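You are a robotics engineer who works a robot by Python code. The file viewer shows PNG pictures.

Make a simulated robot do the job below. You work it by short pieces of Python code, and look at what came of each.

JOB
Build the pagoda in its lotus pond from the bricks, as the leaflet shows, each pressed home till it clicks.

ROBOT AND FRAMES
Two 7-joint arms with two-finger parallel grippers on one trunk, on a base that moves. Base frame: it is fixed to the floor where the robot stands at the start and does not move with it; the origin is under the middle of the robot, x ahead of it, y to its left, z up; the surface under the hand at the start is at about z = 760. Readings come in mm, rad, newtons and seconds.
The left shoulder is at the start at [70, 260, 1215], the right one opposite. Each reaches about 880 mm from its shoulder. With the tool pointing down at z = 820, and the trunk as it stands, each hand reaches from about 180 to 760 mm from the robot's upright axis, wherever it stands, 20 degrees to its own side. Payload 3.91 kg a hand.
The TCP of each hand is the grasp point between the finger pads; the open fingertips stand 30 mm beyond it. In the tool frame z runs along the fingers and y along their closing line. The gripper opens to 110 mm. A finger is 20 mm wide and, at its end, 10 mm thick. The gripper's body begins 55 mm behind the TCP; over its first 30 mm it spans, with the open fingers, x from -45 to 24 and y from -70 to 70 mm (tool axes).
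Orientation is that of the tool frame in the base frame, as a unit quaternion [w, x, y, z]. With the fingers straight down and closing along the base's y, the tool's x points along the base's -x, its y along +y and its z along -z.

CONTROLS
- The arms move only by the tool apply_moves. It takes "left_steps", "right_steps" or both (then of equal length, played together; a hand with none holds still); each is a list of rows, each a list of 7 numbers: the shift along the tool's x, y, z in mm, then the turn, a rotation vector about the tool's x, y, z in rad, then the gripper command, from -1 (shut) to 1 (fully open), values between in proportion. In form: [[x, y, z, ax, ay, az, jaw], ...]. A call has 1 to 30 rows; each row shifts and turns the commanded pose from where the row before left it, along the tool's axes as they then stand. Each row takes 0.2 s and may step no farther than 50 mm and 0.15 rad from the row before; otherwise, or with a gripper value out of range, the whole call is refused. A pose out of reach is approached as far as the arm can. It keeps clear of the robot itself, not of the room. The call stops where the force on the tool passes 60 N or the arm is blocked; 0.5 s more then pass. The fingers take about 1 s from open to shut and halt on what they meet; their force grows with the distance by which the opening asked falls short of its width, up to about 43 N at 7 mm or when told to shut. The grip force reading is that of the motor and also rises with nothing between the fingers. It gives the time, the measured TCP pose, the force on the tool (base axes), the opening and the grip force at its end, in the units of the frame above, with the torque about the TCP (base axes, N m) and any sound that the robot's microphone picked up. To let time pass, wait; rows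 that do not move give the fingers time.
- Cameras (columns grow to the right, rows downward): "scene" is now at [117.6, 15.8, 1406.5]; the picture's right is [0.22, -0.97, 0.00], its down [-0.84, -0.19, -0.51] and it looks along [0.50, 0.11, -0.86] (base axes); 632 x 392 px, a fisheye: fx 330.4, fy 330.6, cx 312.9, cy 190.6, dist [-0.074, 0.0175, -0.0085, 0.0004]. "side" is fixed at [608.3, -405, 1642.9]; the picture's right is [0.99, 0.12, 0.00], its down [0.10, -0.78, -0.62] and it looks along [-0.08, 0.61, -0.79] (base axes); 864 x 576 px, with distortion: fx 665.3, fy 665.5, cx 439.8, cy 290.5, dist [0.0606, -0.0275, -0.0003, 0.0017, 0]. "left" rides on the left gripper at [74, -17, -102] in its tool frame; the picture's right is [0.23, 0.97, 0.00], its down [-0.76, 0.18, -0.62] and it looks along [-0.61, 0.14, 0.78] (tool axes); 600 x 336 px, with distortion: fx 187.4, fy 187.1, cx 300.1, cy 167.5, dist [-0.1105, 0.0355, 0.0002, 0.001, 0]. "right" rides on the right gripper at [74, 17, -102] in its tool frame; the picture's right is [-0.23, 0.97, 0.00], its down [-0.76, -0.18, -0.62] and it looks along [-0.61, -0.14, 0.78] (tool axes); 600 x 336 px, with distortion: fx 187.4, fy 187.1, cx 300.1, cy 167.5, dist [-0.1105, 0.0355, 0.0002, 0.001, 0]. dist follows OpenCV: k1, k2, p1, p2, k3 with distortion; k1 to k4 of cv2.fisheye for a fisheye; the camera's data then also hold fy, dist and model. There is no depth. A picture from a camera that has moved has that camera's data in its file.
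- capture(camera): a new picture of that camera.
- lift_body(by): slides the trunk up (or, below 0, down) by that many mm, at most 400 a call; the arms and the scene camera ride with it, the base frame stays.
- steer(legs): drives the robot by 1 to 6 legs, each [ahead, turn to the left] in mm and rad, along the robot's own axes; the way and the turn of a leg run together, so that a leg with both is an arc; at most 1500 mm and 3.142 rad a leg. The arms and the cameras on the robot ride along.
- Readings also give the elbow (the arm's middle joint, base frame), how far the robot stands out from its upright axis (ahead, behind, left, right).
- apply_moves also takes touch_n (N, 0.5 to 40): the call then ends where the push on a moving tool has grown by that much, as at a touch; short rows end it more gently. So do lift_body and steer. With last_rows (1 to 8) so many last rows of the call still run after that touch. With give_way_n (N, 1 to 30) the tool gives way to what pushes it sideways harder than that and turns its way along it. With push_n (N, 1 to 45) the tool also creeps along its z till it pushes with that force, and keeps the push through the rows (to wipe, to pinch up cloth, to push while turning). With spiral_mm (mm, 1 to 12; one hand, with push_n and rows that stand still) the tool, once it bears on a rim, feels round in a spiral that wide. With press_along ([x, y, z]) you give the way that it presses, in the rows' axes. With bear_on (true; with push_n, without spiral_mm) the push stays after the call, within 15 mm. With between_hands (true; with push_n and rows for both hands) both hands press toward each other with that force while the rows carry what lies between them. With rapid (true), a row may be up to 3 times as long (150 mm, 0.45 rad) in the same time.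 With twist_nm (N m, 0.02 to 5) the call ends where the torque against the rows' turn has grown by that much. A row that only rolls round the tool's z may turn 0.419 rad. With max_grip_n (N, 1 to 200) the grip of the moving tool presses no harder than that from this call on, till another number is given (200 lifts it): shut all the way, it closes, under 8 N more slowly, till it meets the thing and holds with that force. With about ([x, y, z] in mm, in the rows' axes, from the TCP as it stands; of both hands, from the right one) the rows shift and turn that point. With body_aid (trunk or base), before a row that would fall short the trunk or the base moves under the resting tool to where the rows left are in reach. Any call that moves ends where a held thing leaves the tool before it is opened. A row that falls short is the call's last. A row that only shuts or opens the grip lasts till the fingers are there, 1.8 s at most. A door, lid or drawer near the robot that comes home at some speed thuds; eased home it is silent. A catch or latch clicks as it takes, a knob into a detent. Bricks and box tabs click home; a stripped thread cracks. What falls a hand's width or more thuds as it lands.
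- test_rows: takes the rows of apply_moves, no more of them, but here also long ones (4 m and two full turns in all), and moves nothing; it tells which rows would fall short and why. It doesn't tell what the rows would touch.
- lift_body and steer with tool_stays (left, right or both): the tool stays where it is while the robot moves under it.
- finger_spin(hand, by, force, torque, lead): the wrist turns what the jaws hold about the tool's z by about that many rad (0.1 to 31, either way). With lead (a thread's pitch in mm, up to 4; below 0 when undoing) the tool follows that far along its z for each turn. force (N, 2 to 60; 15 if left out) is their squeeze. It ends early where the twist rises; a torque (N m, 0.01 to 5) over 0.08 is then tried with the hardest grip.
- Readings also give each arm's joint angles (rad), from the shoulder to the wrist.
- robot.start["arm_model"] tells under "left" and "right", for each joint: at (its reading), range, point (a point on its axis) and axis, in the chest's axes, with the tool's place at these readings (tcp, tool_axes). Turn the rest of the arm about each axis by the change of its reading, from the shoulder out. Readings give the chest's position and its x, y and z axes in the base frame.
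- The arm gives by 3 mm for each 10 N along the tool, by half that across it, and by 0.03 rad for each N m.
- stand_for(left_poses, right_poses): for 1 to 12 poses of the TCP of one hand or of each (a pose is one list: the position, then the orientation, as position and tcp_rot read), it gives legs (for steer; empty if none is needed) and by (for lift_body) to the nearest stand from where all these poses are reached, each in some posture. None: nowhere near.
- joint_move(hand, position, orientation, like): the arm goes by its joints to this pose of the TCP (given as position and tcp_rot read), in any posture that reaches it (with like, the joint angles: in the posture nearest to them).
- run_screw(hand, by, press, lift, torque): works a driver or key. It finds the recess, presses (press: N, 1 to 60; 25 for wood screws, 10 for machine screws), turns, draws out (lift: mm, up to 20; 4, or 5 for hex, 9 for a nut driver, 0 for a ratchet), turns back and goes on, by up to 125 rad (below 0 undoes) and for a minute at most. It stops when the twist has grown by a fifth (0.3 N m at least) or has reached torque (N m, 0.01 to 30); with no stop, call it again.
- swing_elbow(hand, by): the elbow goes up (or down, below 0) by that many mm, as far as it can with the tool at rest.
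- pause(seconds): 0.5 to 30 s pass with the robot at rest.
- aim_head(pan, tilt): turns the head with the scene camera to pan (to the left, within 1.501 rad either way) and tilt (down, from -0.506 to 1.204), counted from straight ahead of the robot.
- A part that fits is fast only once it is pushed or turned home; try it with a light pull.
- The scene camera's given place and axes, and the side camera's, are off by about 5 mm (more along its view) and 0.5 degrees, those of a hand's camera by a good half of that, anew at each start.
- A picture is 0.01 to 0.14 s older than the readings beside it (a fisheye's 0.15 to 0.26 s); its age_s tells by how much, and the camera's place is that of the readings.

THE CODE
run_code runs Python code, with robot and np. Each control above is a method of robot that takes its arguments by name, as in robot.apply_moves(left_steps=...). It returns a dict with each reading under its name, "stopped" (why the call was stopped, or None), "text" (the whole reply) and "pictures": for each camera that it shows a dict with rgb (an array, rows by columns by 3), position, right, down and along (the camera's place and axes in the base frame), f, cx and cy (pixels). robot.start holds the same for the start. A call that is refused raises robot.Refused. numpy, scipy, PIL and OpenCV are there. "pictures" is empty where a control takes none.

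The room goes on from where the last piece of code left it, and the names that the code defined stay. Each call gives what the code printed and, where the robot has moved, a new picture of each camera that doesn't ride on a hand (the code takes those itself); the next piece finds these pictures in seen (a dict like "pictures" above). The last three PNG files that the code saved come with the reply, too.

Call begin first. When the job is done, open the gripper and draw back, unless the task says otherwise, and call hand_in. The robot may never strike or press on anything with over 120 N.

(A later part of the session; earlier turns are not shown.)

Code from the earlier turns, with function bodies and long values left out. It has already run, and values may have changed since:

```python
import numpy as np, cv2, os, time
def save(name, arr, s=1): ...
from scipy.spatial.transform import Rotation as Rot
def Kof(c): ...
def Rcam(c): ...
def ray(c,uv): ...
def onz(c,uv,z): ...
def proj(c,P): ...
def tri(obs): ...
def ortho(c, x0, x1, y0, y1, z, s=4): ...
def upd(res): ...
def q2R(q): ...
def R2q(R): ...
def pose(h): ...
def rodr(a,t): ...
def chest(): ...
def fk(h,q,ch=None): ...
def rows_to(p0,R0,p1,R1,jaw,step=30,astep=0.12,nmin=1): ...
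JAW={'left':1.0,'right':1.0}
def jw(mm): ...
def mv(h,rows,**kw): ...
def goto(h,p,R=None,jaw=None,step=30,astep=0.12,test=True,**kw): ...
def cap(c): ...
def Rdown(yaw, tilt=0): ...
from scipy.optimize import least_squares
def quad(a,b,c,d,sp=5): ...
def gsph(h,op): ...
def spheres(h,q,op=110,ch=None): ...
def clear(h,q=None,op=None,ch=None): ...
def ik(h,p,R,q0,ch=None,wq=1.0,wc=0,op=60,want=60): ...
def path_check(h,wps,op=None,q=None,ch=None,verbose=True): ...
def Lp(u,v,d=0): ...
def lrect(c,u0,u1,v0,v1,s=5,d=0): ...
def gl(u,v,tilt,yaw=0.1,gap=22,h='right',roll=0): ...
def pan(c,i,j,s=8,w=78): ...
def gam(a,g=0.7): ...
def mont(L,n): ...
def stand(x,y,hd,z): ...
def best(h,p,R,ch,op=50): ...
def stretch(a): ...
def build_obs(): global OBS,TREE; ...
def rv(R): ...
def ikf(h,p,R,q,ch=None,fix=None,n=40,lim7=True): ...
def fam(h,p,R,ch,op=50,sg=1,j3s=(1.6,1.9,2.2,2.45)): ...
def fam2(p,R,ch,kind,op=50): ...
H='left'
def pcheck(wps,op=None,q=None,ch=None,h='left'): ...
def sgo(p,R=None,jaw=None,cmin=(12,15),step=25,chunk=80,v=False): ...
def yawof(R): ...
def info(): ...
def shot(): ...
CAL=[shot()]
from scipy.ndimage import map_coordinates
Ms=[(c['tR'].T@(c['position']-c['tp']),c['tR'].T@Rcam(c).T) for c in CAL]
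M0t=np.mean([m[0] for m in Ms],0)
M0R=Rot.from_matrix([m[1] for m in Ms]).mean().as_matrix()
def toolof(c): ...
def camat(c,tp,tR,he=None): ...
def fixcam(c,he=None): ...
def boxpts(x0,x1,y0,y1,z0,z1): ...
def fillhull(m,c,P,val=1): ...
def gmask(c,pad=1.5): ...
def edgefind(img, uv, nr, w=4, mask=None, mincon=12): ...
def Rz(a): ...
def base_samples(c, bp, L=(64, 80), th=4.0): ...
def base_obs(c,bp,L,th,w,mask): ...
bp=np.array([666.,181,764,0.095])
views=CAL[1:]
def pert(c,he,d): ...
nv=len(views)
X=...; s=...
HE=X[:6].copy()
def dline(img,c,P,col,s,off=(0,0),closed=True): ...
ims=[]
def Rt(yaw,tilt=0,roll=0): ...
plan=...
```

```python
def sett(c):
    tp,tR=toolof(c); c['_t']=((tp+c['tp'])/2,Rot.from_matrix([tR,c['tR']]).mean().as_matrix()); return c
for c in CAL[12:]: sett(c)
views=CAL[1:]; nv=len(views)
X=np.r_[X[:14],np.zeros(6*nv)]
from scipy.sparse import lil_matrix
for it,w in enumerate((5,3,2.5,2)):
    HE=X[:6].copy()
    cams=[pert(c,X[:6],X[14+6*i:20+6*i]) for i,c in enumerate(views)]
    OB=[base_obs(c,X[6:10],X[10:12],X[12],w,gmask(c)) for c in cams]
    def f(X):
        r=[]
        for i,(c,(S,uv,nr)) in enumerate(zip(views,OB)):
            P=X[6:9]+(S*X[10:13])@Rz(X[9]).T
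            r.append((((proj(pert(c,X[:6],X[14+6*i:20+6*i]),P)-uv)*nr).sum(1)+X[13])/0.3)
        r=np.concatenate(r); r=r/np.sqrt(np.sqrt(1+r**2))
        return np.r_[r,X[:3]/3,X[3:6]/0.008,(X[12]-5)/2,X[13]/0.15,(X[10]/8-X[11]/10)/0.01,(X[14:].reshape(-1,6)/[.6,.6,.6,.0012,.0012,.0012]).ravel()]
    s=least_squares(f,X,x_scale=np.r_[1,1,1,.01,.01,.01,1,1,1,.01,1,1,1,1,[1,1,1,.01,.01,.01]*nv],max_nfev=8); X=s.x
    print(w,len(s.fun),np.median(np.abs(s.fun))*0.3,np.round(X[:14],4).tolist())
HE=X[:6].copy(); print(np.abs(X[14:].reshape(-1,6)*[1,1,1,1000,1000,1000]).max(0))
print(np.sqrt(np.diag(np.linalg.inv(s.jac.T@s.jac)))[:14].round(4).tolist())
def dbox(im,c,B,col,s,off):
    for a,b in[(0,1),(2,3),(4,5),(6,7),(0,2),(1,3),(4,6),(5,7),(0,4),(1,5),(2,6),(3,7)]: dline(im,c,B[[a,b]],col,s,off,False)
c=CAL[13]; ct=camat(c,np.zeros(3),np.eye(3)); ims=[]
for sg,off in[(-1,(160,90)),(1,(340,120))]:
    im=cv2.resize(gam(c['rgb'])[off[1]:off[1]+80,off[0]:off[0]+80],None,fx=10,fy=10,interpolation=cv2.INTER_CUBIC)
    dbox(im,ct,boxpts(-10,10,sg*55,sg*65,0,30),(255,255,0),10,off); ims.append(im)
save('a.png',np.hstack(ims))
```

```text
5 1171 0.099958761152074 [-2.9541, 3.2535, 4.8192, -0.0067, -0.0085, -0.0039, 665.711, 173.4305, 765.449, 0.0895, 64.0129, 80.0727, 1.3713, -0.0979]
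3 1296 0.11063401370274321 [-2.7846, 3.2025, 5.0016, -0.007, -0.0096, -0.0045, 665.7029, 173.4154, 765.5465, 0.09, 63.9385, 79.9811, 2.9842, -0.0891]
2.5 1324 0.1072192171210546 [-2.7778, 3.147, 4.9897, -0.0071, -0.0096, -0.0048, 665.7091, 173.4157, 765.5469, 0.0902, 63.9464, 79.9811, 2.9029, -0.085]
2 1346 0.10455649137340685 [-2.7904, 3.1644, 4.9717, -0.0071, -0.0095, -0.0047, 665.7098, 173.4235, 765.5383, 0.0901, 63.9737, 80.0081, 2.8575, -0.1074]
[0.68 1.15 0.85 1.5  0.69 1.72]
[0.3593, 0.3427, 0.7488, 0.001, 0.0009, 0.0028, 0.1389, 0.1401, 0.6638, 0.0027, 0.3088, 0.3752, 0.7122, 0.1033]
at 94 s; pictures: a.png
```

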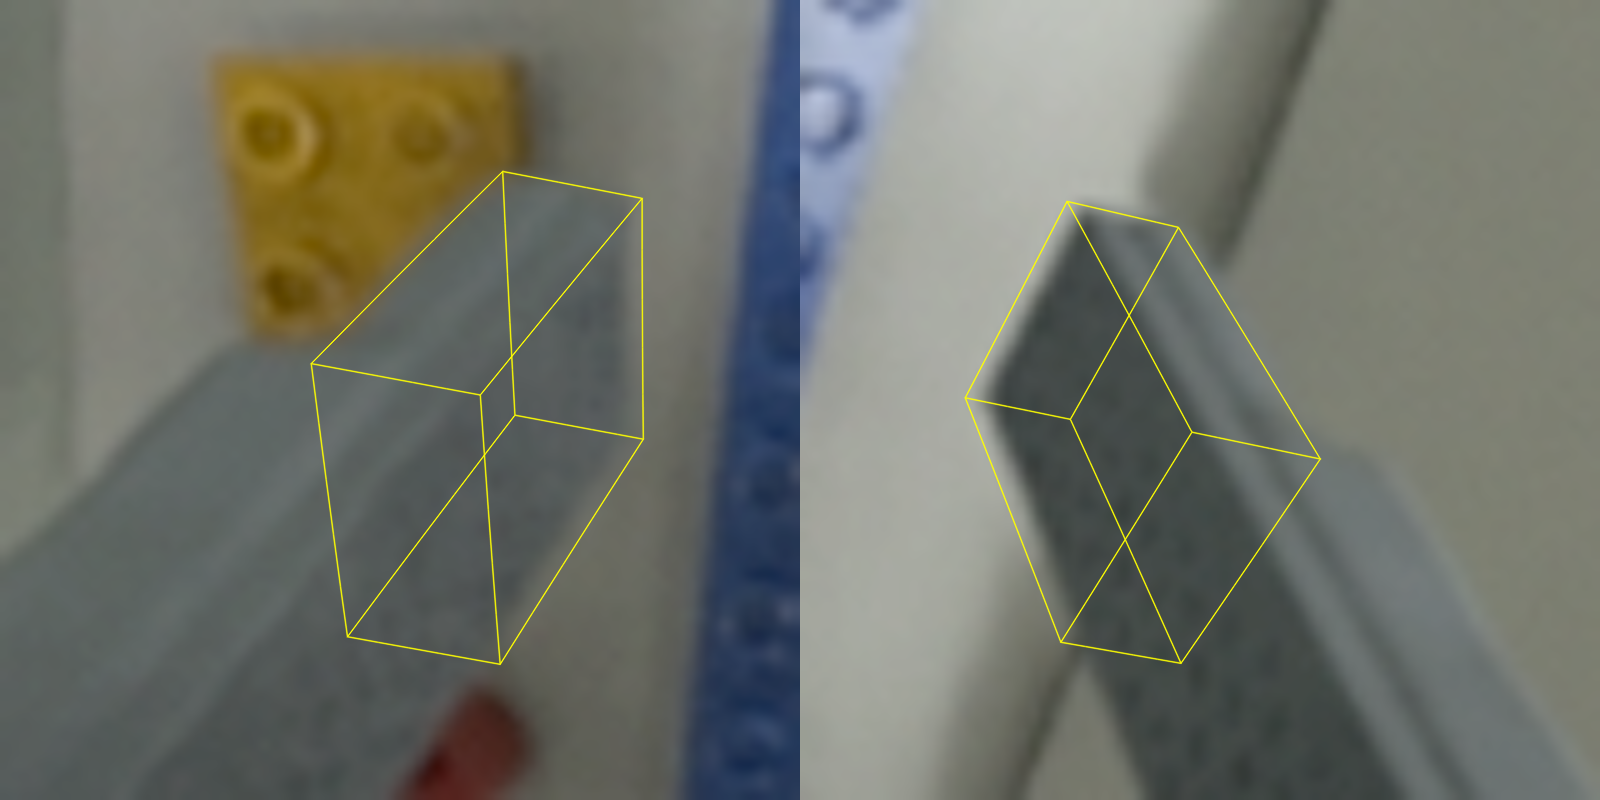

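```python
BP=X[6:10].copy()
CALF=[pert(c,HE,X[14+6*i:20+6*i]) for i,c in enumerate(views)]
DIM=dict(hs=3.6,rs=4.8,Hb=19.2,Hp=6.4,lip=3.4)
def model(kind,D=None):
    # returns convex prims, edge points, tangents; origin: bottom centre
    D=DIM if D is None else D; t,nx,ny=kind; prims=[];E=[];T=[]
    def seg(a,b,n):
        a=np.array(a,float);b=np.array(b,float)
        for s in (np.arange(n)+0.5)/n*0.86+0.07: E.append(a+(b-a)*s); T.append((b-a)/np.linalg.norm(b-a))
    def circ(x,y,z,r,n=12,edge=True):
        a=np.arange(n)*2*np.pi/n; P=np.c_[x+r*np.cos(a),y+r*np.sin(a),np.full(n,z)]
        if edge: E.extend(P); T.extend(np.c_[-np.sin(a),np.cos(a),0*a])
        return P
    hx=nx*8-0.1;hy=ny*8-0.1; Hh=D['Hp'] if t=='p' else D['Hb']
    studs=[(16*i-8*(nx-1),16*j-8*(ny-1)) for i in range(nx) for j in range(ny)]
    if t in'pb':
        prims.append(boxpts(-hx,hx,-hy,hy,0,Hh))
        for z in(0,Hh):
            for s in(-1,1): seg((s*hx,-hy,z),(s*hx,hy,z),5*ny); seg((-hx,s*hy,z),(hx,s*hy,z),5*nx)
        for sx in(-1,1):
            for sy in(-1,1): seg((sx*hx,sy*hy,0),(sx*hx,sy*hy,Hh),5 if t=='b' else 1)
    elif t=='r':
        prims.append(np.vstack([circ(0,0,0,D.get('rr',7.9),32),circ(0,0,Hh,D.get('rr',7.9),32)]))
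        for a in np.arange(32)*2*np.pi/32: seg((D.get('rr',7.9)*np.cos(a),D.get('rr',7.9)*np.sin(a),0),(D.get('rr',7.9)*np.cos(a),D.get('rr',7.9)*np.sin(a),Hh),4)
    elif t=='s': # tall side at -x, slope falls to +x
        pf=[(-hx,0),(hx,0),(hx,D['lip']),(0,Hh),(-hx,Hh)]
        prims.append(np.array([(x,y,z) for x,z in pf for y in(-hy,hy)]))
        for i,(x,z) in enumerate(pf):
            seg((x,-hy,z),(x,hy,z),5*ny); x2,z2=pf[(i+1)%5]
            for y in(-hy,hy): seg((x,y,z),(x2,y,z2),[10,1,6,5,5][i])
        studs=[s for s in studs if s[0]<0]
    for x,y in studs: prims.append(np.vstack([circ(x,y,Hh,D['rs'],edge=False),circ(x,y,Hh+D['hs'],D['rs'])]))
    return prims,np.array(E),np.array(T)
def silmask(c,prims,p,R,s=4,m=None):
    if m is None: m=np.zeros((c['rgb'].shape[0]*s,c['rgb'].shape[1]*s),np.uint8)
    for P in prims:
        if len(P)<=10: P=np.array([P[i]*(1-t)+P[j]*t for i in range(len(P)) for j in range(i) for t in(0,.5,1)])
        uv=(proj(c,p+P@R.T)+0.5)*s-0.5
        if np.abs(uv).max()<2e4: cv2.fillConvexPoly(m,cv2.convexHull(np.round(uv*8).astype(np.int32)),1,8,3)
    return m
def silobs(c,kind,p,R,w,mask=None,D=None,mincon=12):
    prims,E,T=model(kind,D); m=silmask(c,prims,p,R); P=p+E@R.T
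    uv=proj(c,P); d=proj(c,P+T@R.T)-uv; ln=np.linalg.norm(d,axis=1); d/=ln[:,None]+1e-9; nr=np.c_[-d[:,1],d[:,0]]
    def ins(q): q=(q+0.5)*4-0.5; return map_coordinates(m,[q[:,1],q[:,0]],order=0)>0
    a=ins(uv+nr*0.55);b=ins(uv-nr*0.55); nr[a]*=-1
    k=(a!=b)&~ins(uv+nr*2)&(ln>0.15)&~ins(uv+nr*1+d*1.0)&~ins(uv+nr*1-d*1.0); idx=np.where(k)[0]
    if len(idx)==0: return idx,np.zeros((0,2)),np.zeros((0,2))
    off,ok=edgefind(c['rgb'],uv[idx],nr[idx],w,mask,mincon)
    return idx[ok],(uv[idx]+nr[idx]*off[:,None])[ok],nr[idx][ok]
def rob(r): return r/np.sqrt(np.sqrt(1+r**2))
def drawm(im,c,kind,p,R,s,off,col=(255,255,0),D=None):
    prims,E,T=model(kind,D); m=silmask(c,prims,p,R,s=s); m=m[off[1]*s:off[1]*s+im.shape[0],off[0]*s:off[0]*s+im.shape[1]]
    cn,_=cv2.findContours(np.ascontiguousarray(m),cv2.RETR_EXTERNAL,cv2.CHAIN_APPROX_NONE); cv2.drawContours(im,cn,-1,col,1)
def crop(c,P,half=40,s=6,g=0.75):
    uv=proj(c,P)[0]; Hh,W=c['rgb'].shape[:2]; x=int(np.clip(uv[0]-half,0,W-2*half)); y=int(np.clip(uv[1]-half,0,Hh-2*half))
    return cv2.resize(gam(c['rgb'][y:y+2*half,x:x+2*half],g),None,fx=s,fy=s,interpolation=cv2.INTER_CUBIC),(x,y)
ZT=760.0
def fitdims(kind,x0,keys,cams,ws=(5,3,2,2)):
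    x=np.r_[x0[0],x0[1],ZT,x0[2],[DIM.get(k,7.9) for k in keys]]
    def DD(x): D=dict(DIM); D.update(zip(keys,x[4:])); return D
    gm=[gmask(c) for c in cams]
    for w in ws:
        O=[silobs(c,kind,x[:3],Rz(x[3]),w,m,DD(x)) for c,m in zip(cams,gm)]
        def f(y):
            E=model(kind,DD(y))[1]; P=y[:3]+E@Rz(y[3]).T
            return np.r_[rob(np.concatenate([((proj(c,P[i])-uv)*nr).sum(1) for c,(i,uv,nr) in zip(cams,O) if len(i)])/0.3),(y[3]-x[3])*10]
        s=least_squares(f,x); x=s.x
    print(kind,len(s.fun),'res %.2f'%(np.median(np.abs(s.fun))*0.3),x[:4].round(3).tolist(),dict(zip(keys,x[4:].round(2)))); return x,DD(x)
ims=[]
for kind,x0,keys in[(('p',2,2),(762,98,-0.24),['Hp','hs']),(('p',2,2),(767,190,0.2),['Hp','hs']),(('p',3,4),(749,-5,0.3),['Hp','hs']),(('b',2,2),(653,20,0.7),['Hb','hs']),(('r',1,1),(752,253,0),['Hb','hs','rr'])]:
    x,D=fitdims(kind,x0,keys,CALF)
    for c in(CALF[0],CALF[5],CALF[14]):
        im,off=crop(c,x[:3],40,4); drawm(im,c,kind,x[:3],Rz(x[3]),4,off,D=D); ims.append(im)
save('a.png',mont(ims,6))
```

```text
('p', 2, 2) 540 res 0.13 [764.724, 93.994, 759.741, -0.251] {'Hp': np.float64(5.21), 'hs': np.float64(3.86)}
('p', 2, 2) 610 res 0.21 [768.343, 186.972, 759.845, 0.276] {'Hp': np.float64(4.93), 'hs': np.float64(3.59)}
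('p', 3, 4) 523 res 0.21 [750.221, -9.977, 759.655, 0.323] {'Hp': np.float64(4.79), 'hs': np.float64(4.17)}
('b', 2, 2) 580 res 0.31 [655.315, 13.623, 759.902, 0.831] {'Hb': np.float64(16.18), 'hs': np.float64(4.58)}
('r', 1, 1) 594 res 0.19 [750.724, 248.102, 759.24, -0.054] {'Hb': np.float64(18.65), 'hs': np.float64(3.5), 'rr': np.float64(7.49)}
at 94 s; pictures: a.png
```

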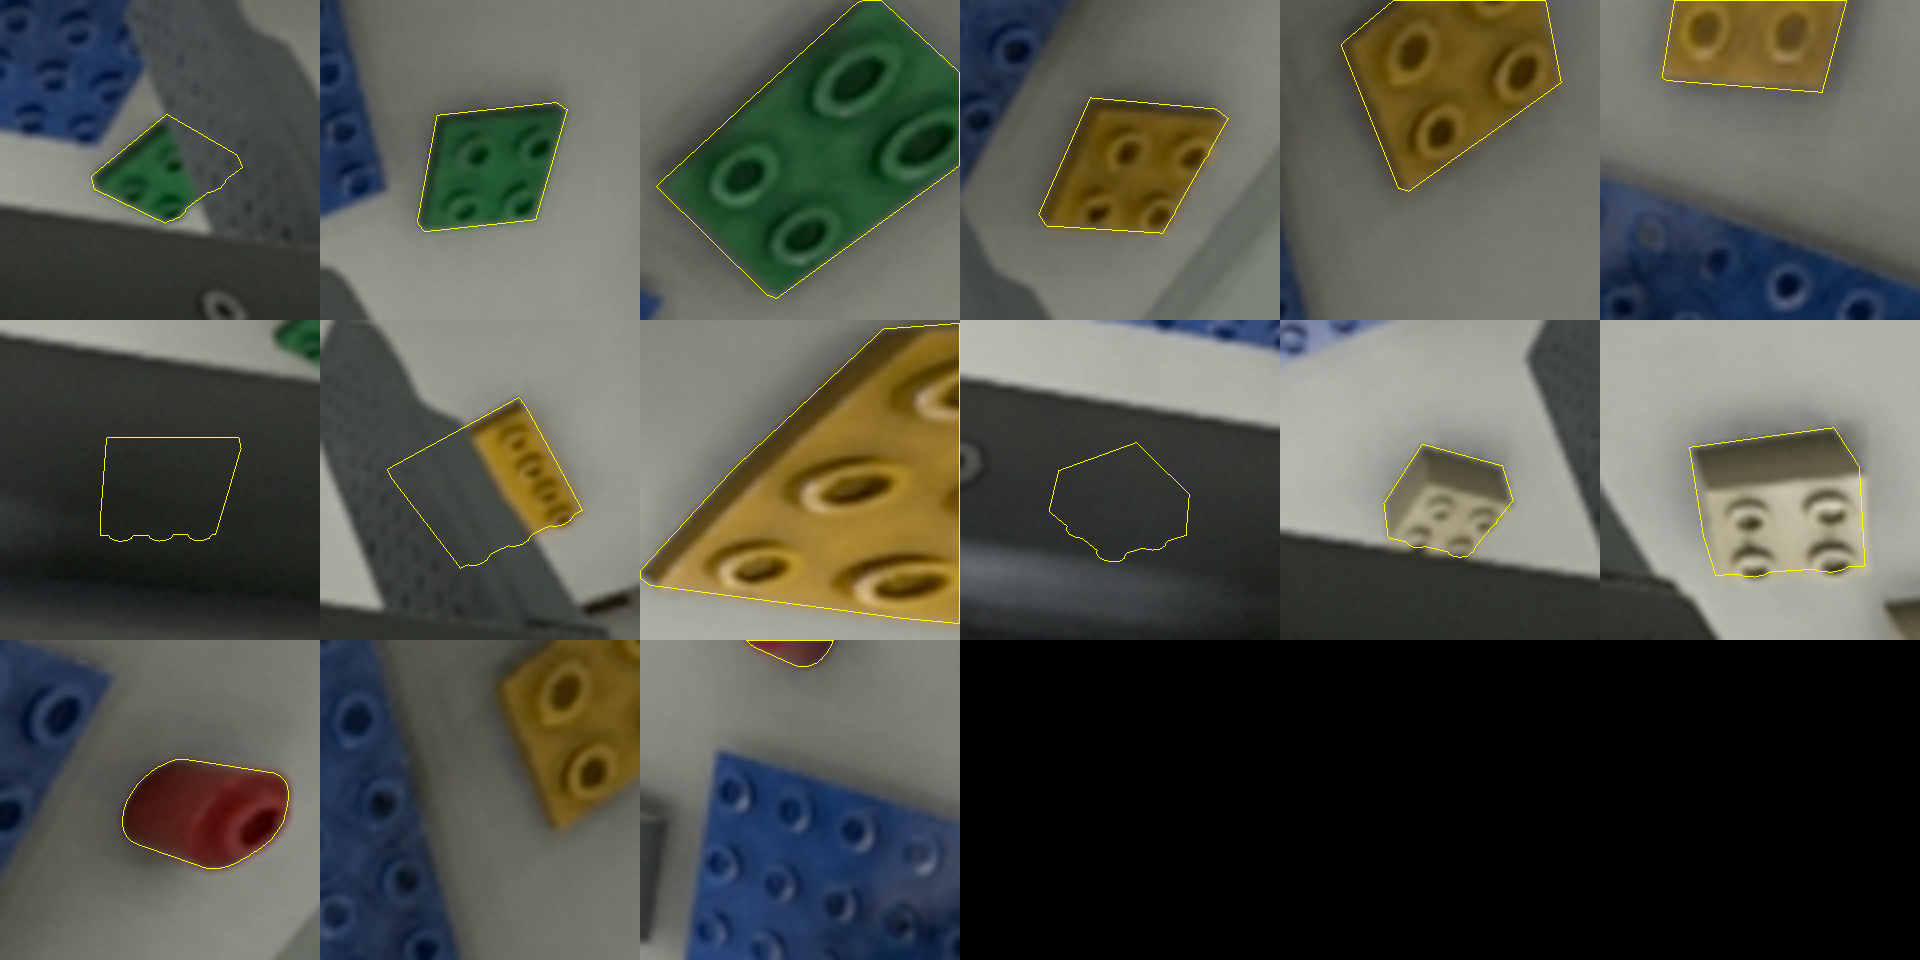

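```python
ZT=759.6; DIM.update(hs=3.6,Hp=5.8,Hb=18.8,rr=7.6)
HP=6.4;HB=19.2
def look():
    c=sett(shot()); return pert(c,HE,np.zeros(6))
PLACED=[]  # (name,kind,local pos,local yaw)
HELD=None  # (kind,p_tool,R_tool)
def bworld(lp,ly=0,bp=None):
    bp=BP if bp is None else bp
    return bp[:3]+Rz(bp[3])@np.array(lp,float),Rz(bp[3]+ly)
def cell(c0,c1,r0,r1,z=0):
    # columns run left to right (-y), rows away from the robot (+x)
    return np.array([(r0+r1+1)*8-64,80-(c0+c1+1)*8,z],float)
def occ(c,placed=True,held=True,dil=2):
    m=np.zeros(c['rgb'].shape[:2],np.uint8)
    if placed:
        for n,k,lp,ly in PLACED: silmask(c,model(k)[0],*bworld(lp,ly),s=1,m=m)
    if held and HELD is not None: silmask(c,model(HELD[0])[0],c['tp']+c['tR']@HELD[1],c['tR']@HELD[2],s=1,m=m)
    if dil: m=cv2.dilate(m,np.ones((2*dil+1,2*dil+1),np.uint8))
    return m|gmask(c)
BL=np.array([63.97,80.0,2.9]); ZB=765.54
def locbase(c,ws=(5,3,2),v=True):
    # returns the camera corrected in height and tilt, and the baseplate pose as seen from it
    x=np.r_[BP[0],BP[1],BP[3],0,0,0]; m=occ(c)
    def cc(x): return pert(c,HE,np.r_[0,0,x[3],x[4],x[5],0])
    for w in ws:
        S,uv,nr=base_obs(cc(x),np.r_[x[0],x[1],ZB,x[2]],BL[:2],BL[2],w,m)
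        def f(y):
            P=np.r_[y[0],y[1],ZB]+(S*BL)@Rz(y[2]).T
            return np.r_[rob((((proj(cc(y),P)-uv)*nr).sum(1)-0.1)/0.3),y[3]/0.6,y[4:]/0.001,(y[:2]-BP[:2])/5,(y[2]-BP[3])/0.05]
        s=least_squares(f,x,x_scale=[1,1,.01,1,.01,.01]); x=s.x
    sd=np.sqrt(np.diag(np.linalg.inv(s.jac.T@s.jac)))
    sides=[int(((S[:,a]==g)).sum()) for a,g in[(0,1),(0,-1),(1,1),(1,-1)]]
    if v: print('base',x[:2].round(2),'yaw %.4f dz %.2f'%(x[2],x[3]),'n',sides,'res %.2f'%(np.median(np.abs(s.fun[:-6]))*.3),'sd',sd[:2].round(2))
    return cc(x),np.r_[x[0],x[1],ZB,x[2]]
def inbase(c,bp):
    return Rz(bp[3]).T@(c['tp']-bp[:3]),Rz(bp[3]).T@c['tR']
def rel(d=(0,0,0),r=(0,0,0),jaw=None,n=1,extra=0,**kw):
    # shift and turn given in base axes
    R=pose(H)[1]; j=JAW[H] if jaw is None else jaw
    rows=rows_to(np.zeros(3),R,np.array(d,float),Rot.from_rotvec(r).as_matrix()@R,j,30,0.12,n)+[[0,0,0,0,0,0,j]]*extra
    return mv(H,rows,**kw)
sgo((690,130,830),Rdown(0.09))
prev=None
for d in[(0,0,0),(0,0,0),(0.5,0,0),(0.5,0,0),(0.5,0,0),(-0.5,0,0),(-0.5,0,0),(0,1,0),(0,1,0),(0,-1,0),(0,0,-10),(0,0,-10),(0,0,10)]:
    rel(d); c,bp=locbase(look(),v=False); p,R=inbase(c,bp); p=Rz(0.09)@p
    print(d,p,'' if prev is None else p-prev,'yaw %.4f'%yawof(R),Rot.from_matrix(R@Rdown(0).T).as_rotvec()[:2]*1000); prev=p
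```

```text
(0, 0, 0) [ 25.27 -42.78  64.72]  yaw -0.0036 [-2.17 -5.38]
(0, 0, 0) [ 25.16 -42.67  64.76] [-0.11  0.11  0.04] yaw -0.0035 [-2.12 -5.51]
(0.5, 0, 0) [ 25.17 -42.67  64.75] [ 0. -0. -0.] yaw -0.0037 [-2.11 -5.39]
(0.5, 0, 0) [ 25.21 -42.69  64.73] [ 0.04 -0.02 -0.02] yaw -0.0033 [-2.04 -5.41]
(0.5, 0, 0) [ 26.35 -42.53  64.48] [ 1.15  0.16 -0.26] yaw -0.0029 [-1.84 -4.32]
(-0.5, 0, 0) [ 26.44 -42.58  64.49] [ 0.09 -0.05  0.02] yaw -0.0026 [-1.71 -4.41]
(-0.5, 0, 0) [ 25.61 -42.97  64.36] [-0.83 -0.39 -0.13] yaw -0.0029 [-0.99 -5.26]
(0, 1, 0) [ 25.5  -41.93  64.27] [-0.11  1.05 -0.09] yaw -0.0029 [-1.71 -5.74]
(0, 1, 0) [ 25.43 -41.9   64.26] [-0.07  0.03 -0.01] yaw -0.0025 [-1.85 -5.7 ]
(0, -1, 0) [ 25.42 -41.87  64.22] [-0.01  0.03 -0.04] yaw -0.0026 [-1.82 -5.67]
(0, 0, -10) [ 26.   -43.19  54.5 ] [ 0.57 -1.33 -9.73] yaw -0.0035 [-0.96 -5.27]
(0, 0, -10) [ 26.39 -42.65  45.18] [ 0.39  0.54 -9.32] yaw -0.0024 [-1.42 -5.24]
(0, 0, 10) [ 26.42 -42.4   55.78] [ 0.03  0.25 10.6 ] yaw -0.0035 [-1.61 -6.71]
at 102 s; pictures: scene, side
```

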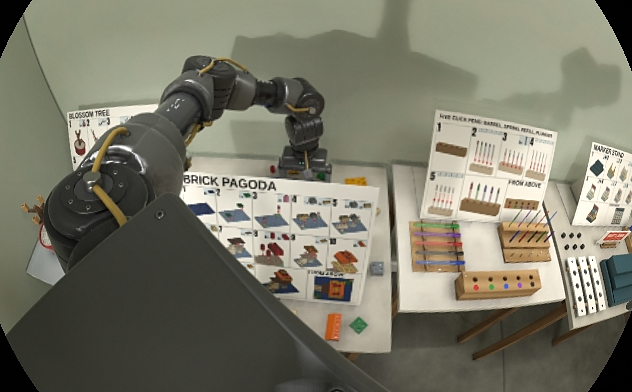

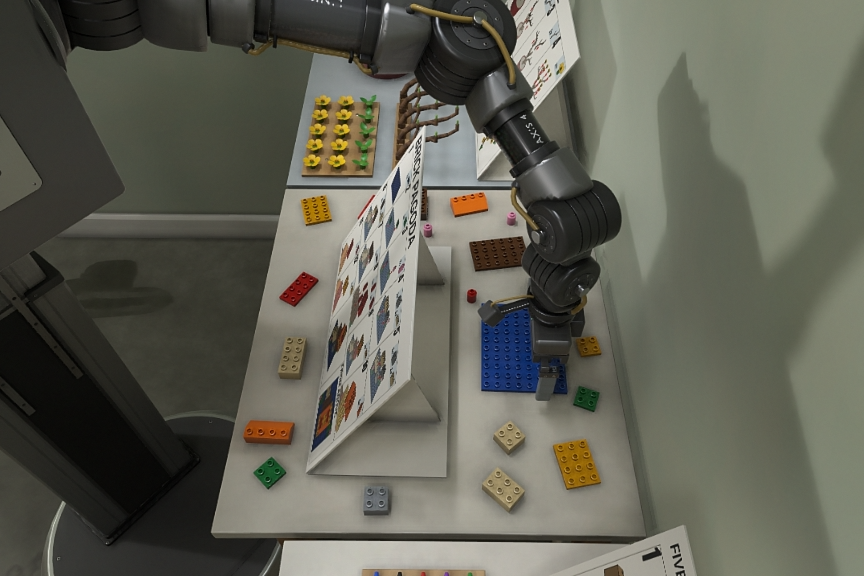

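```python
def tipgo(p,R,**kw): return sgo(np.array(p,float)-30*R[:,2],R,**kw)
def tip(c=None):
    p,R=(c['tp'],c['tR']) if c is not None else pose(H); return p+30*R[:,2]
def locate(c,kind,x0,z=None,ws=(6,4,2.5,2),show='a.png',mask=None,v=True):
    z=ZT if z is None else z; x=np.array(x0,float); m=gmask(c) if mask is None else mask; E=model(kind)[1]
    for w in ws:
        i,uv,nr=silobs(c,kind,np.r_[x[:2],z],Rz(x[2]),w,m)
        def f(y): return np.r_[rob(((proj(c,np.r_[y[:2],z]+E[i]@Rz(y[2]).T)-uv)*nr).sum(1)/0.3),(y[:2]-x[:2])/5,(y[2]-x[2])/(0.001 if kind[0]=='r' else 0.2)]
        s=least_squares(f,x); x=s.x
    if v: print('part',x.round(3).tolist(),'n',len(i),'res %.2f'%(np.median(np.abs(s.fun[:-3]))*.3))
    if show:
        im,off=crop(c,np.r_[x[:2],z+8],75,5); drawm(im,c,kind,np.r_[x[:2],z],Rz(x[2]),5,off); save(show,im)
    return x
P22=('p',2,2)
R=Rdown(-0.251,0.06)
print(pcheck([(np.array([764.7,94,795])-30*R[:,2],R),(np.array([764.7,94,760])-30*R[:,2],R)],48))
rel(jaw=jw(48),extra=3)
tipgo((764.7,94,790),R,v=True)
c=look(); g=locate(c,P22,(764.7,94,-0.251)); print(tip(c)); save('b.png',c['rgb'],2)
```

```text
[([7, 22], 0.0, [1.27, 0.62, -1.9, 0.76, -0.99, 0.15, 2.1]), ([7, 22], 0.1, [1.2, 0.54, -1.94, 0.58, -0.92, 0.23, 2.06])]
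Traceback (most recent call last):
  File "code31", line 19, in <module>
    tipgo((764.7,94,790),R,v=True)
    ~~~~~^^^^^^^^^^^^^^^^^^^^^^^^^
  File "code31", line 2, in tipgo
    def tipgo(p,R,**kw): return sgo(np.array(p,float)-30*R[:,2],R,**kw)
                                ~~~^^^^^^^^^^^^^^^^^^^^^^^^^^^^^^^^^^^^
  File "code21", line 16, in sgo
    if pc[0][0]<cmin[0] or pc[0][1]<cmin[1]: raise RuntimeError('predicted clearance %s'%(pc,))
                                             ^^^^^^^^^^^^^^^^^^^^^^^^^^^^^^^^^^^^^^^^^^^^^^^^^^
RuntimeError: predicted clearance ([7, 22], 0.0, [1.26, 0.61, -1.91, 0.74, -0.98, 0.16, 2.1])
at 104 s; pictures: scene, side
```

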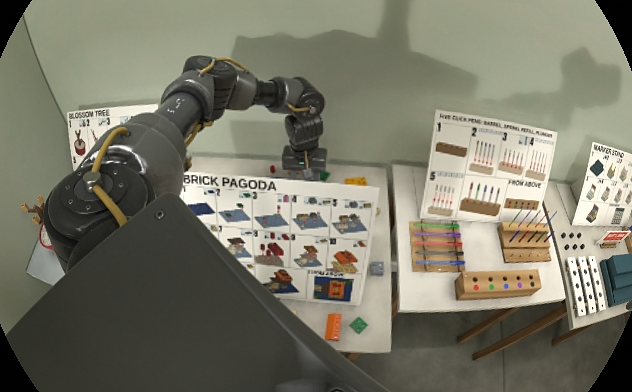

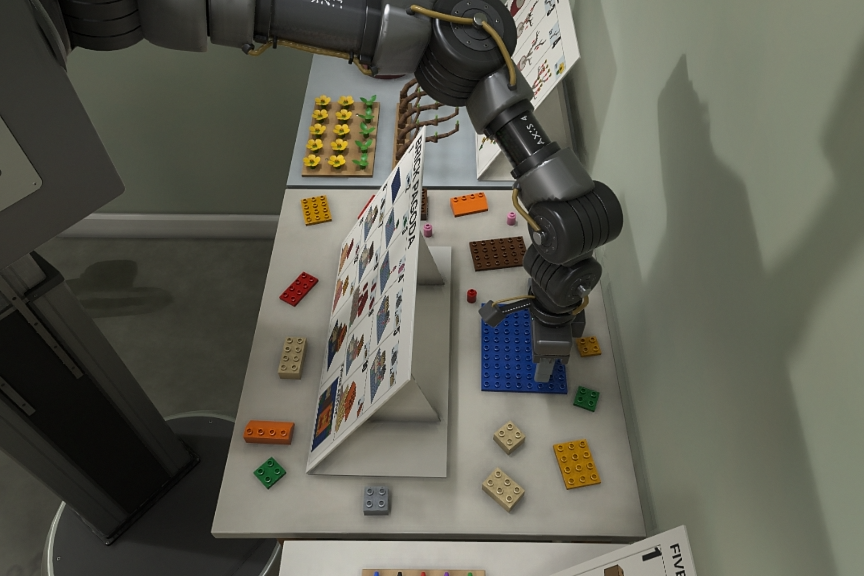

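```python
def gsph(h,op):
    s=[]
    for sg in(-1,1):
        for z in(22,8,-6): s.append((0,sg*(op/2+5),z,12))
        for z in(-22,-40,-55): s.append((0,sg*(op/2+9),z,16))
        s.append((0,sg*56,-64,19))
    for y in(-42,-21,0,21,42):
        for z in(-80,-100): s.append((0,y,z,28))
    for z in(-72,-90,-108): s.append((-26,0,z,24))
    s+= [(0,0,-120,42),(0,0,-145,46),(80,17 if h=='right' else -17,-110,30),(50,0,-120,22)]
    return np.array(s,float)
res=upd(robot.lift_body(by=-50,tool_stays='left')); info()
R=Rdown(-0.251,0.06)
print(pcheck([(np.array([764.7,94,795])-30*R[:,2],R),(np.array([764.7,94,760])-30*R[:,2],R)],48))
tipgo((764.7,94,790),R,v=True)
c=look(); g=locate(c,P22,(764.7,94,-0.251)); print(tip(c)); save('b.png',c['rgb'],2)
```

```text
pos [692.7, 132.0, 822.3] yaw 0.088 clear (82, 65) q [1.32, 0.9, -1.78, 1.31, -1.14, -0.04, 2.62] F [-0.5, 0.3, 0.9] op 47.9 chestz 1257.5
[([21, 22], 0.0, [1.37, 0.69, -1.89, 0.91, -1.07, 0.11, 2.15]), ([21, 22], 0.0, [1.3, 0.64, -1.91, 0.81, -1.01, 0.14, 2.12])]
pos [761.7, 94.2, 819.6] yaw -0.249 clear (23, 24) q [1.35, 0.69, -1.87, 0.91, -1.08, 0.09, 2.14] F [-0.1, -0.6, 0.4] op 47.9 chestz 1257.5
part [763.857, 94.574, -0.247] n 53 res 0.17
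[763.91  93.75 789.45]
at 106 s; pictures: scene, side, a.png, b.png
```

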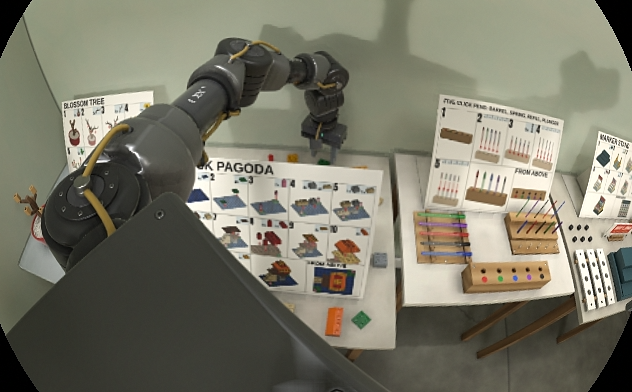

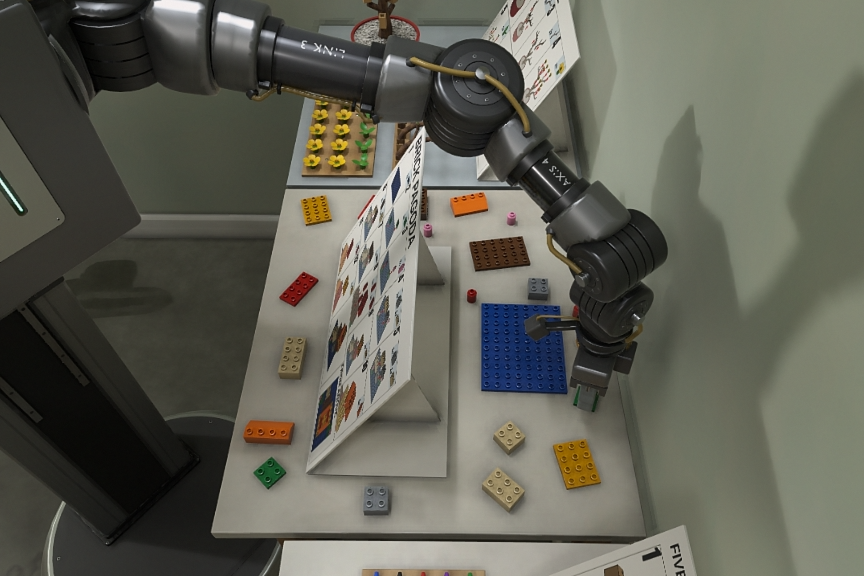

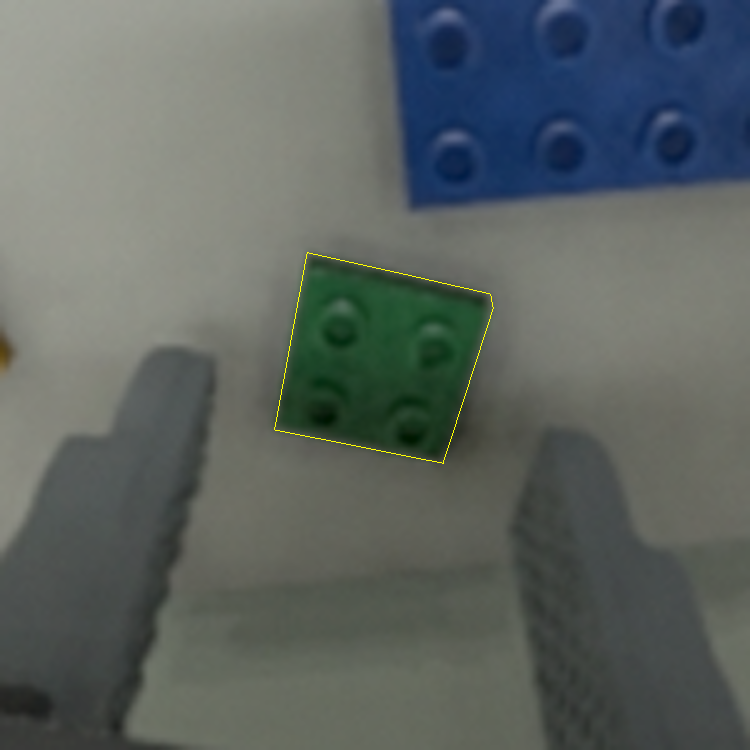

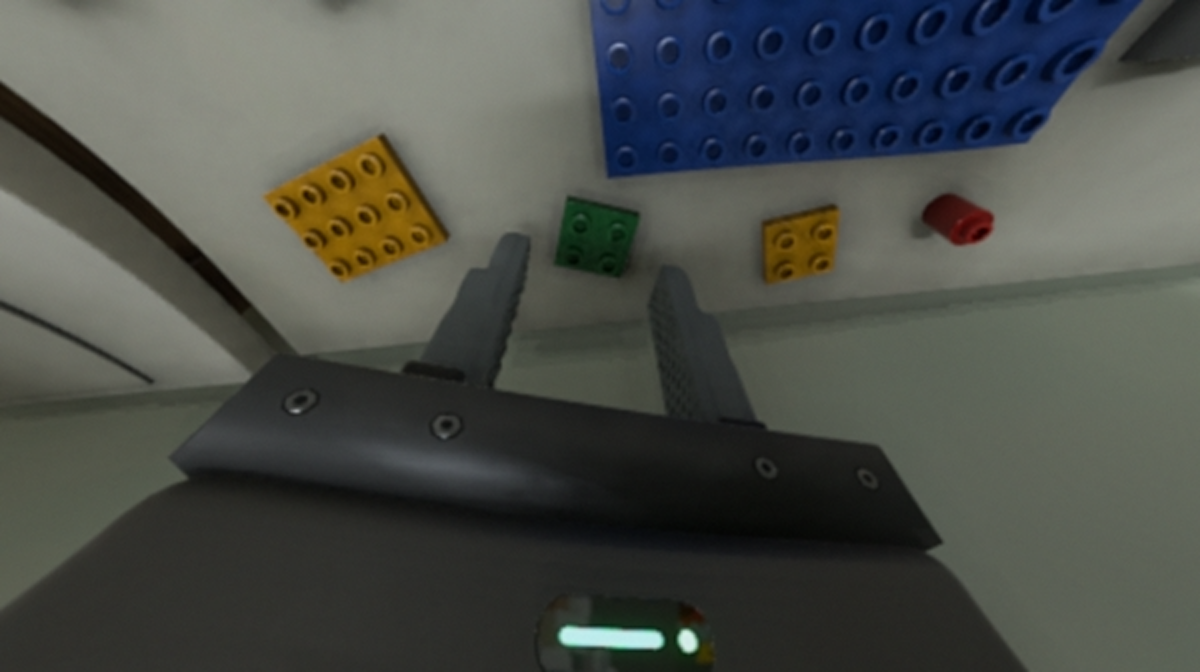

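```python
def sounds(res): return [l for l in res['text'].split('\n') if not any(l.startswith(k) for k in('right','left_joint','left_elbow','trunk','robot x','stands','chest','head','left joints','left_tcp'))]
def touch(d,n=3,step=1.0,**kw):
    R=pose(H)[1]; k=int(np.ceil(d/step)); row=[float(x) for x in R.T@np.array([0,0,-d/k])]+[0,0,0,JAW[H]]
    return mv(H,[row]*k,touch_n=n,**kw)
t=tip(c); rel((g[0]-t[0],g[1]-t[1],766-t[2]),n=3)
c=look(); print(tip(c)); g=locate(c,P22,g)
res=touch(10,3); print(sounds(res))
c=look(); print(tip(c)); g=locate(c,P22,g)
c2,bp=locbase(c); print(tip(c2))
```

```text
[763.67  94.11 766.14]
part [763.857, 94.486, -0.252] n 55 res 0.15
['t: 109.4', 'left_position: [762.1, 94.7, 790.2]', 'left_ft_force: [0.8, -0.5, 0.5]', 'left_ft_torque: [0.0, -0.02, 0.01]', 'left_opening: 47.9', 'left_grasp_force: 0.0', "stopped in row 7 (left hand): the force on the tool changed by as much as was asked; the commanded pose now lies on the row's line, as far along as the tool got"]
[764.29  93.99 760.36]
part [764.054, 94.055, -0.259] n 54 res 0.19
base [664.98 173.23] yaw 0.0905 dz -0.30 n [18, 0, 1, 6] res 0.09 sd [0.09 0.1 ]
[764.29  93.99 760.06]
at 109 s; pictures: scene, side, a.png
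```

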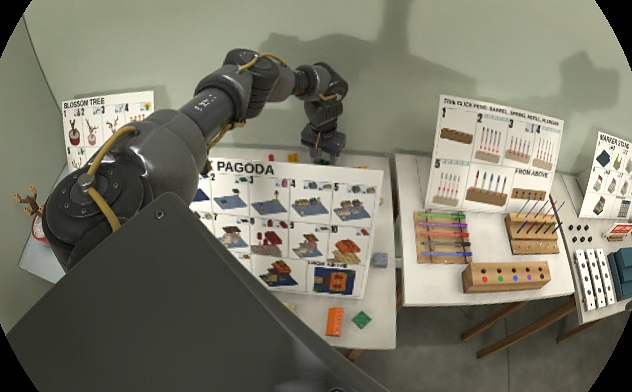

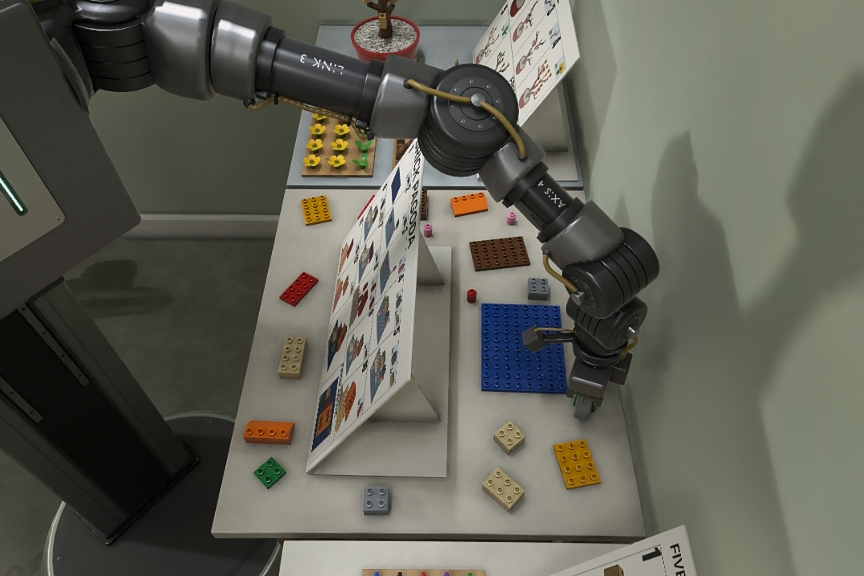

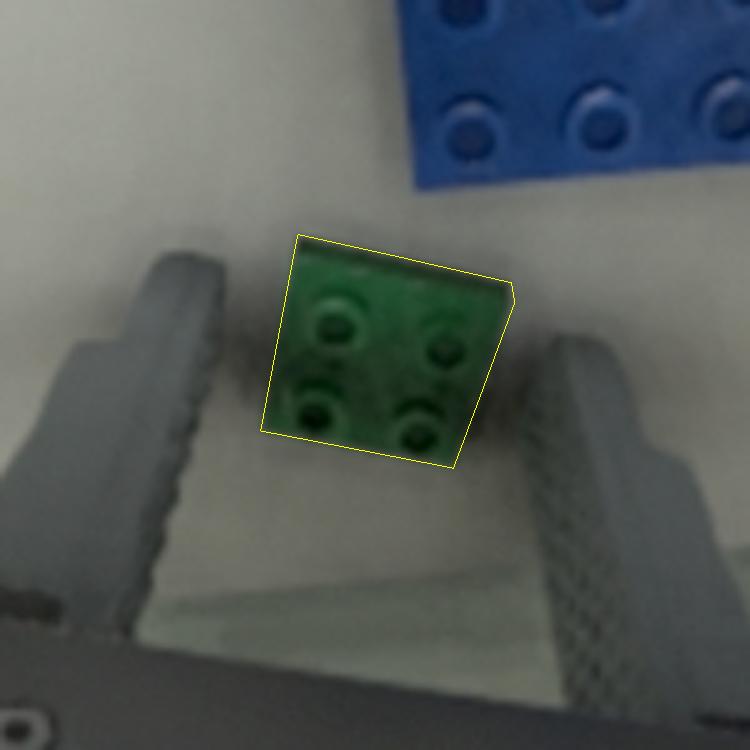

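```python
rel((0,0,2.3)); c=look(); c2,bp=locbase(c); print(tip(c),tip(c2))
res=mv(H,[[0,0,0,0,0,0,jw(36)]],); res=mv(H,[[0,0,0,0,0,0,-1]]+[[0,0,0,0,0,0,-1]]*2); print(sounds(res))
cg=look(); cg2,bp=locbase(cg); g=locate(cg2,P22,g,show=None); print(tip(cg2))
HELD=(P22,cg2['tR'].T@(np.r_[g[:2],ZT]-cg2['tp']),cg2['tR'].T@Rz(g[2])); print(HELD)
res=rel((0,0,22),n=4); print(sounds(res))
c=look()
def showheld(c,name='a.png',half=60,s=6):
    p,R=c['tp']+c['tR']@HELD[1],c['tR']@HELD[2]
    im,off=crop(c,p,half,s); drawm(im,c,HELD[0],p,R,s,off); 
    if name: save(name,im)
    return im
save('a.png',np.hstack([showheld(cg,None),showheld(c,None)]))
```

```text
base [664.57 174.27] yaw 0.0914 dz -0.85 n [18, 0, 1, 6] res 0.07 sd [0.1 0.1]
[763.86  94.91 763.03] [763.86  94.9  762.18]
['t: 111.5', 'left_position: [762.9, 94.3, 792.9]', 'left_ft_force: [0.4, 0.1, 0.1]', 'left_mean force: [0.31, -0.03, -0.01]', 'left_ft_torque: [0.0, -0.01, 0.02]', 'left_opening: 30.4', 'left_grasp_force: 43.0']
base [665.08 173.42] yaw 0.0915 dz -0.35 n [18, 0, 1, 6] res 0.08 sd [0.1 0.1]
part [764.649, 93.907, -0.251] n 25 res 0.16
[764.57  94.03 762.91]
(('p', 2, 2), array([ 0.1 , -0.11, 33.31]), array([[-1.  , -0.  , -0.06],
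       [-0.  ,  1.  ,  0.01],
       [ 0.06,  0.01, -1.  ]]))
['t: 112.7', 'left_position: [762.1, 94.3, 815.4]', 'left_ft_force: [0.5, -0.5, -0.3]', 'left_ft_torque: [0.03, -0.01, -0.02]', 'left_opening: 30.4', 'left_grasp_force: 43.3']
at 113 s; pictures: scene, side, a.png
```

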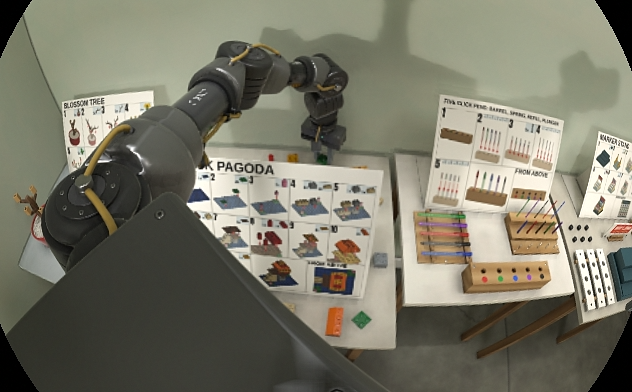

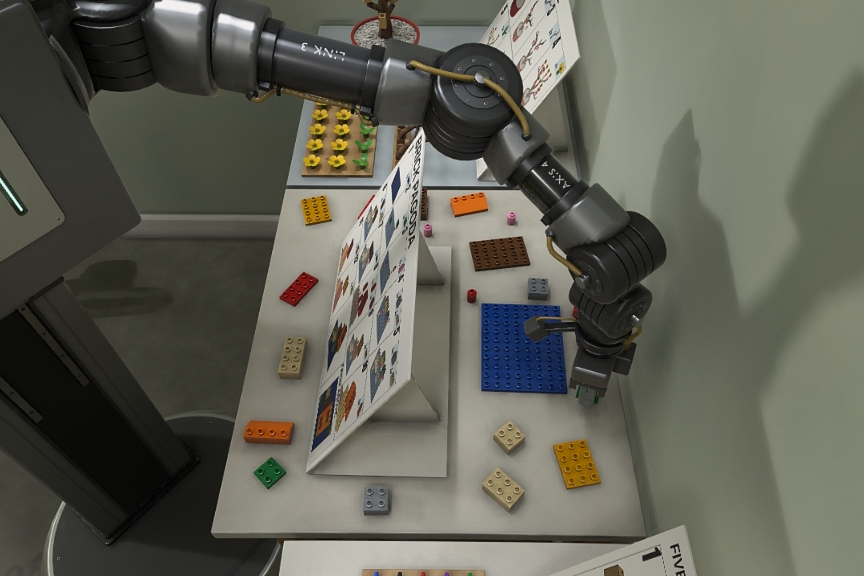

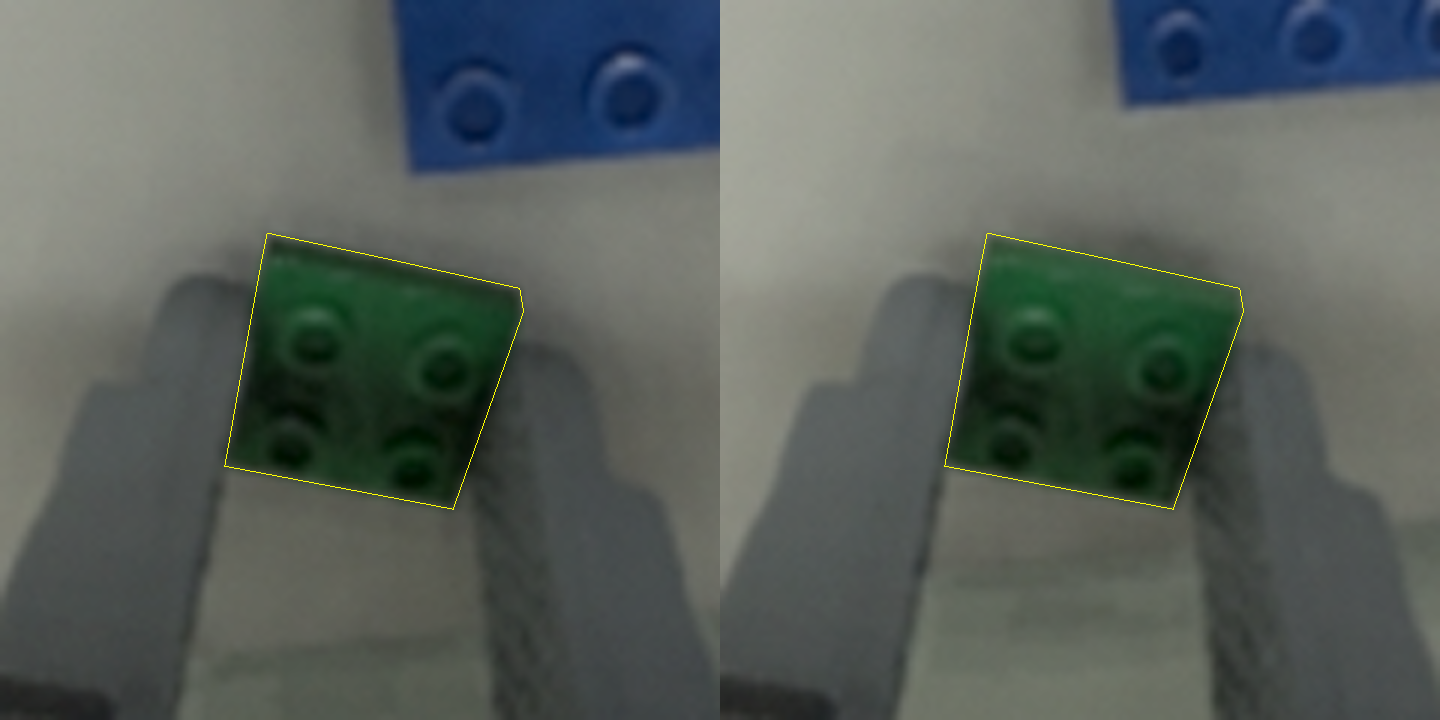

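```python
def target_tool(lp,ly,hover,bp=None):
    # tool pose that puts the held part at local pos lp (+hover), with local yaw ly
    p,R=bworld(np.array(lp)+[0,0,hover],ly,bp); Rt_=R@HELD[2].T
    return p-Rt_@HELD[1],Rt_
def herr(lp,ly,v=True):
    global BP
    c,bp=locbase(look(),v=v)
    p=c['tp']+c['tR']@HELD[1]; R=c['tR']@HELD[2]; pt,Rt_=bworld(lp,ly,bp)
    e=p-pt; er=Rot.from_matrix(R@Rt_.T).as_rotvec()
    if np.linalg.norm(bp[:2]-BP[:2])>2.5 or abs(bp[3]-BP[3])>0.015: print('BASE MOVED',bp-BP); BP=bp.copy()
    else: BP=0.75*BP+0.25*bp
    if v: print('   err',e.round(2),'rot mrad',(er*1000).round(1))
    return e,er,c,bp
def align(lp,ly,hover,tol=0.45,rtol=0.008,n=6,v=True,gain=0.8):
    for i in range(n):
        e,er,c,bp=herr(lp,ly,v); d=-(e-[0,0,hover])
        if HELD[0][0]=='r': er[2]=0
        if np.linalg.norm(d[:2])<tol and abs(d[2])<1.5 and abs(er[2])<rtol and np.linalg.norm(er[:2])<0.012: break
        if np.linalg.norm(d)>15: raise RuntimeError('large error')
        k=1.0 if np.linalg.norm(d[:2])>2 else gain
        if abs(d[2])<1.0: d[2]=0
        r_=-er*gain; off=c['tR']@HELD[1]
        rel(d*k-np.cross(r_,off),r_,extra=1)
    return e,er,c,bp
def showplace(c,bp,lp,name='a.png',half=75,s=6,nx=2,ny=2):
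    p=bworld(lp,0,bp)[0]; im,off=crop(c,p,half,s)
    if HELD is not None: drawm(im,c,HELD[0],c['tp']+c['tR']@HELD[1],c['tR']@HELD[2],s,off)
    dline(im,c,[bworld((a*63.97,b*80,0),0,bp)[0] for a,b in[(1,1),(1,-1),(-1,-1),(-1,1)]],(255,0,255),s,off)
    if name: save(name,im)
    return im
lp=cell(8,9,6,7); print(lp)
HELD=(P22,HELD[1]*[1,0,1],Rdown(0,0.06).T); 
p,R=target_tool(lp,0,16); sgo(p,R,v=True)
p,R=target_tool(lp,0,8); sgo(p,R,v=True)
e,er,c,bp=align(lp,0,7.5); showplace(c,bp,lp);
```

```text
[ 48. -64.   0.]
pos [715.4, 113.9, 814.6] yaw 0.086 clear (63, 54) q [1.28, 0.83, -1.71, 1.19, -1.14, -0.1, 2.56] F [-0.5, 0.3, 0.7] op 30.4 chestz 1257.5
pos [719.6, 114.9, 805.7] yaw 0.090 clear (60, 52) q [1.26, 0.82, -1.71, 1.16, -1.12, -0.1, 2.55] F [0.2, -0.2, 0.4] op 30.4 chestz 1257.5
base [665.69 173.03] yaw 0.0926 dz -0.48 n [10, 0, 14, 9] res 0.07 sd [0.2  0.08]
   err [2.58 0.18 7.03] rot mrad [-0.4  1.6 -3.9]
base [665.11 173.08] yaw 0.0946 dz -0.71 n [9, 0, 14, 8] res 0.08 sd [0.21 0.09]
   err [-0.41  0.16  6.74] rot mrad [ 1.1 -0.1 -5.2]
at 115 s; pictures: scene, side, a.png
```

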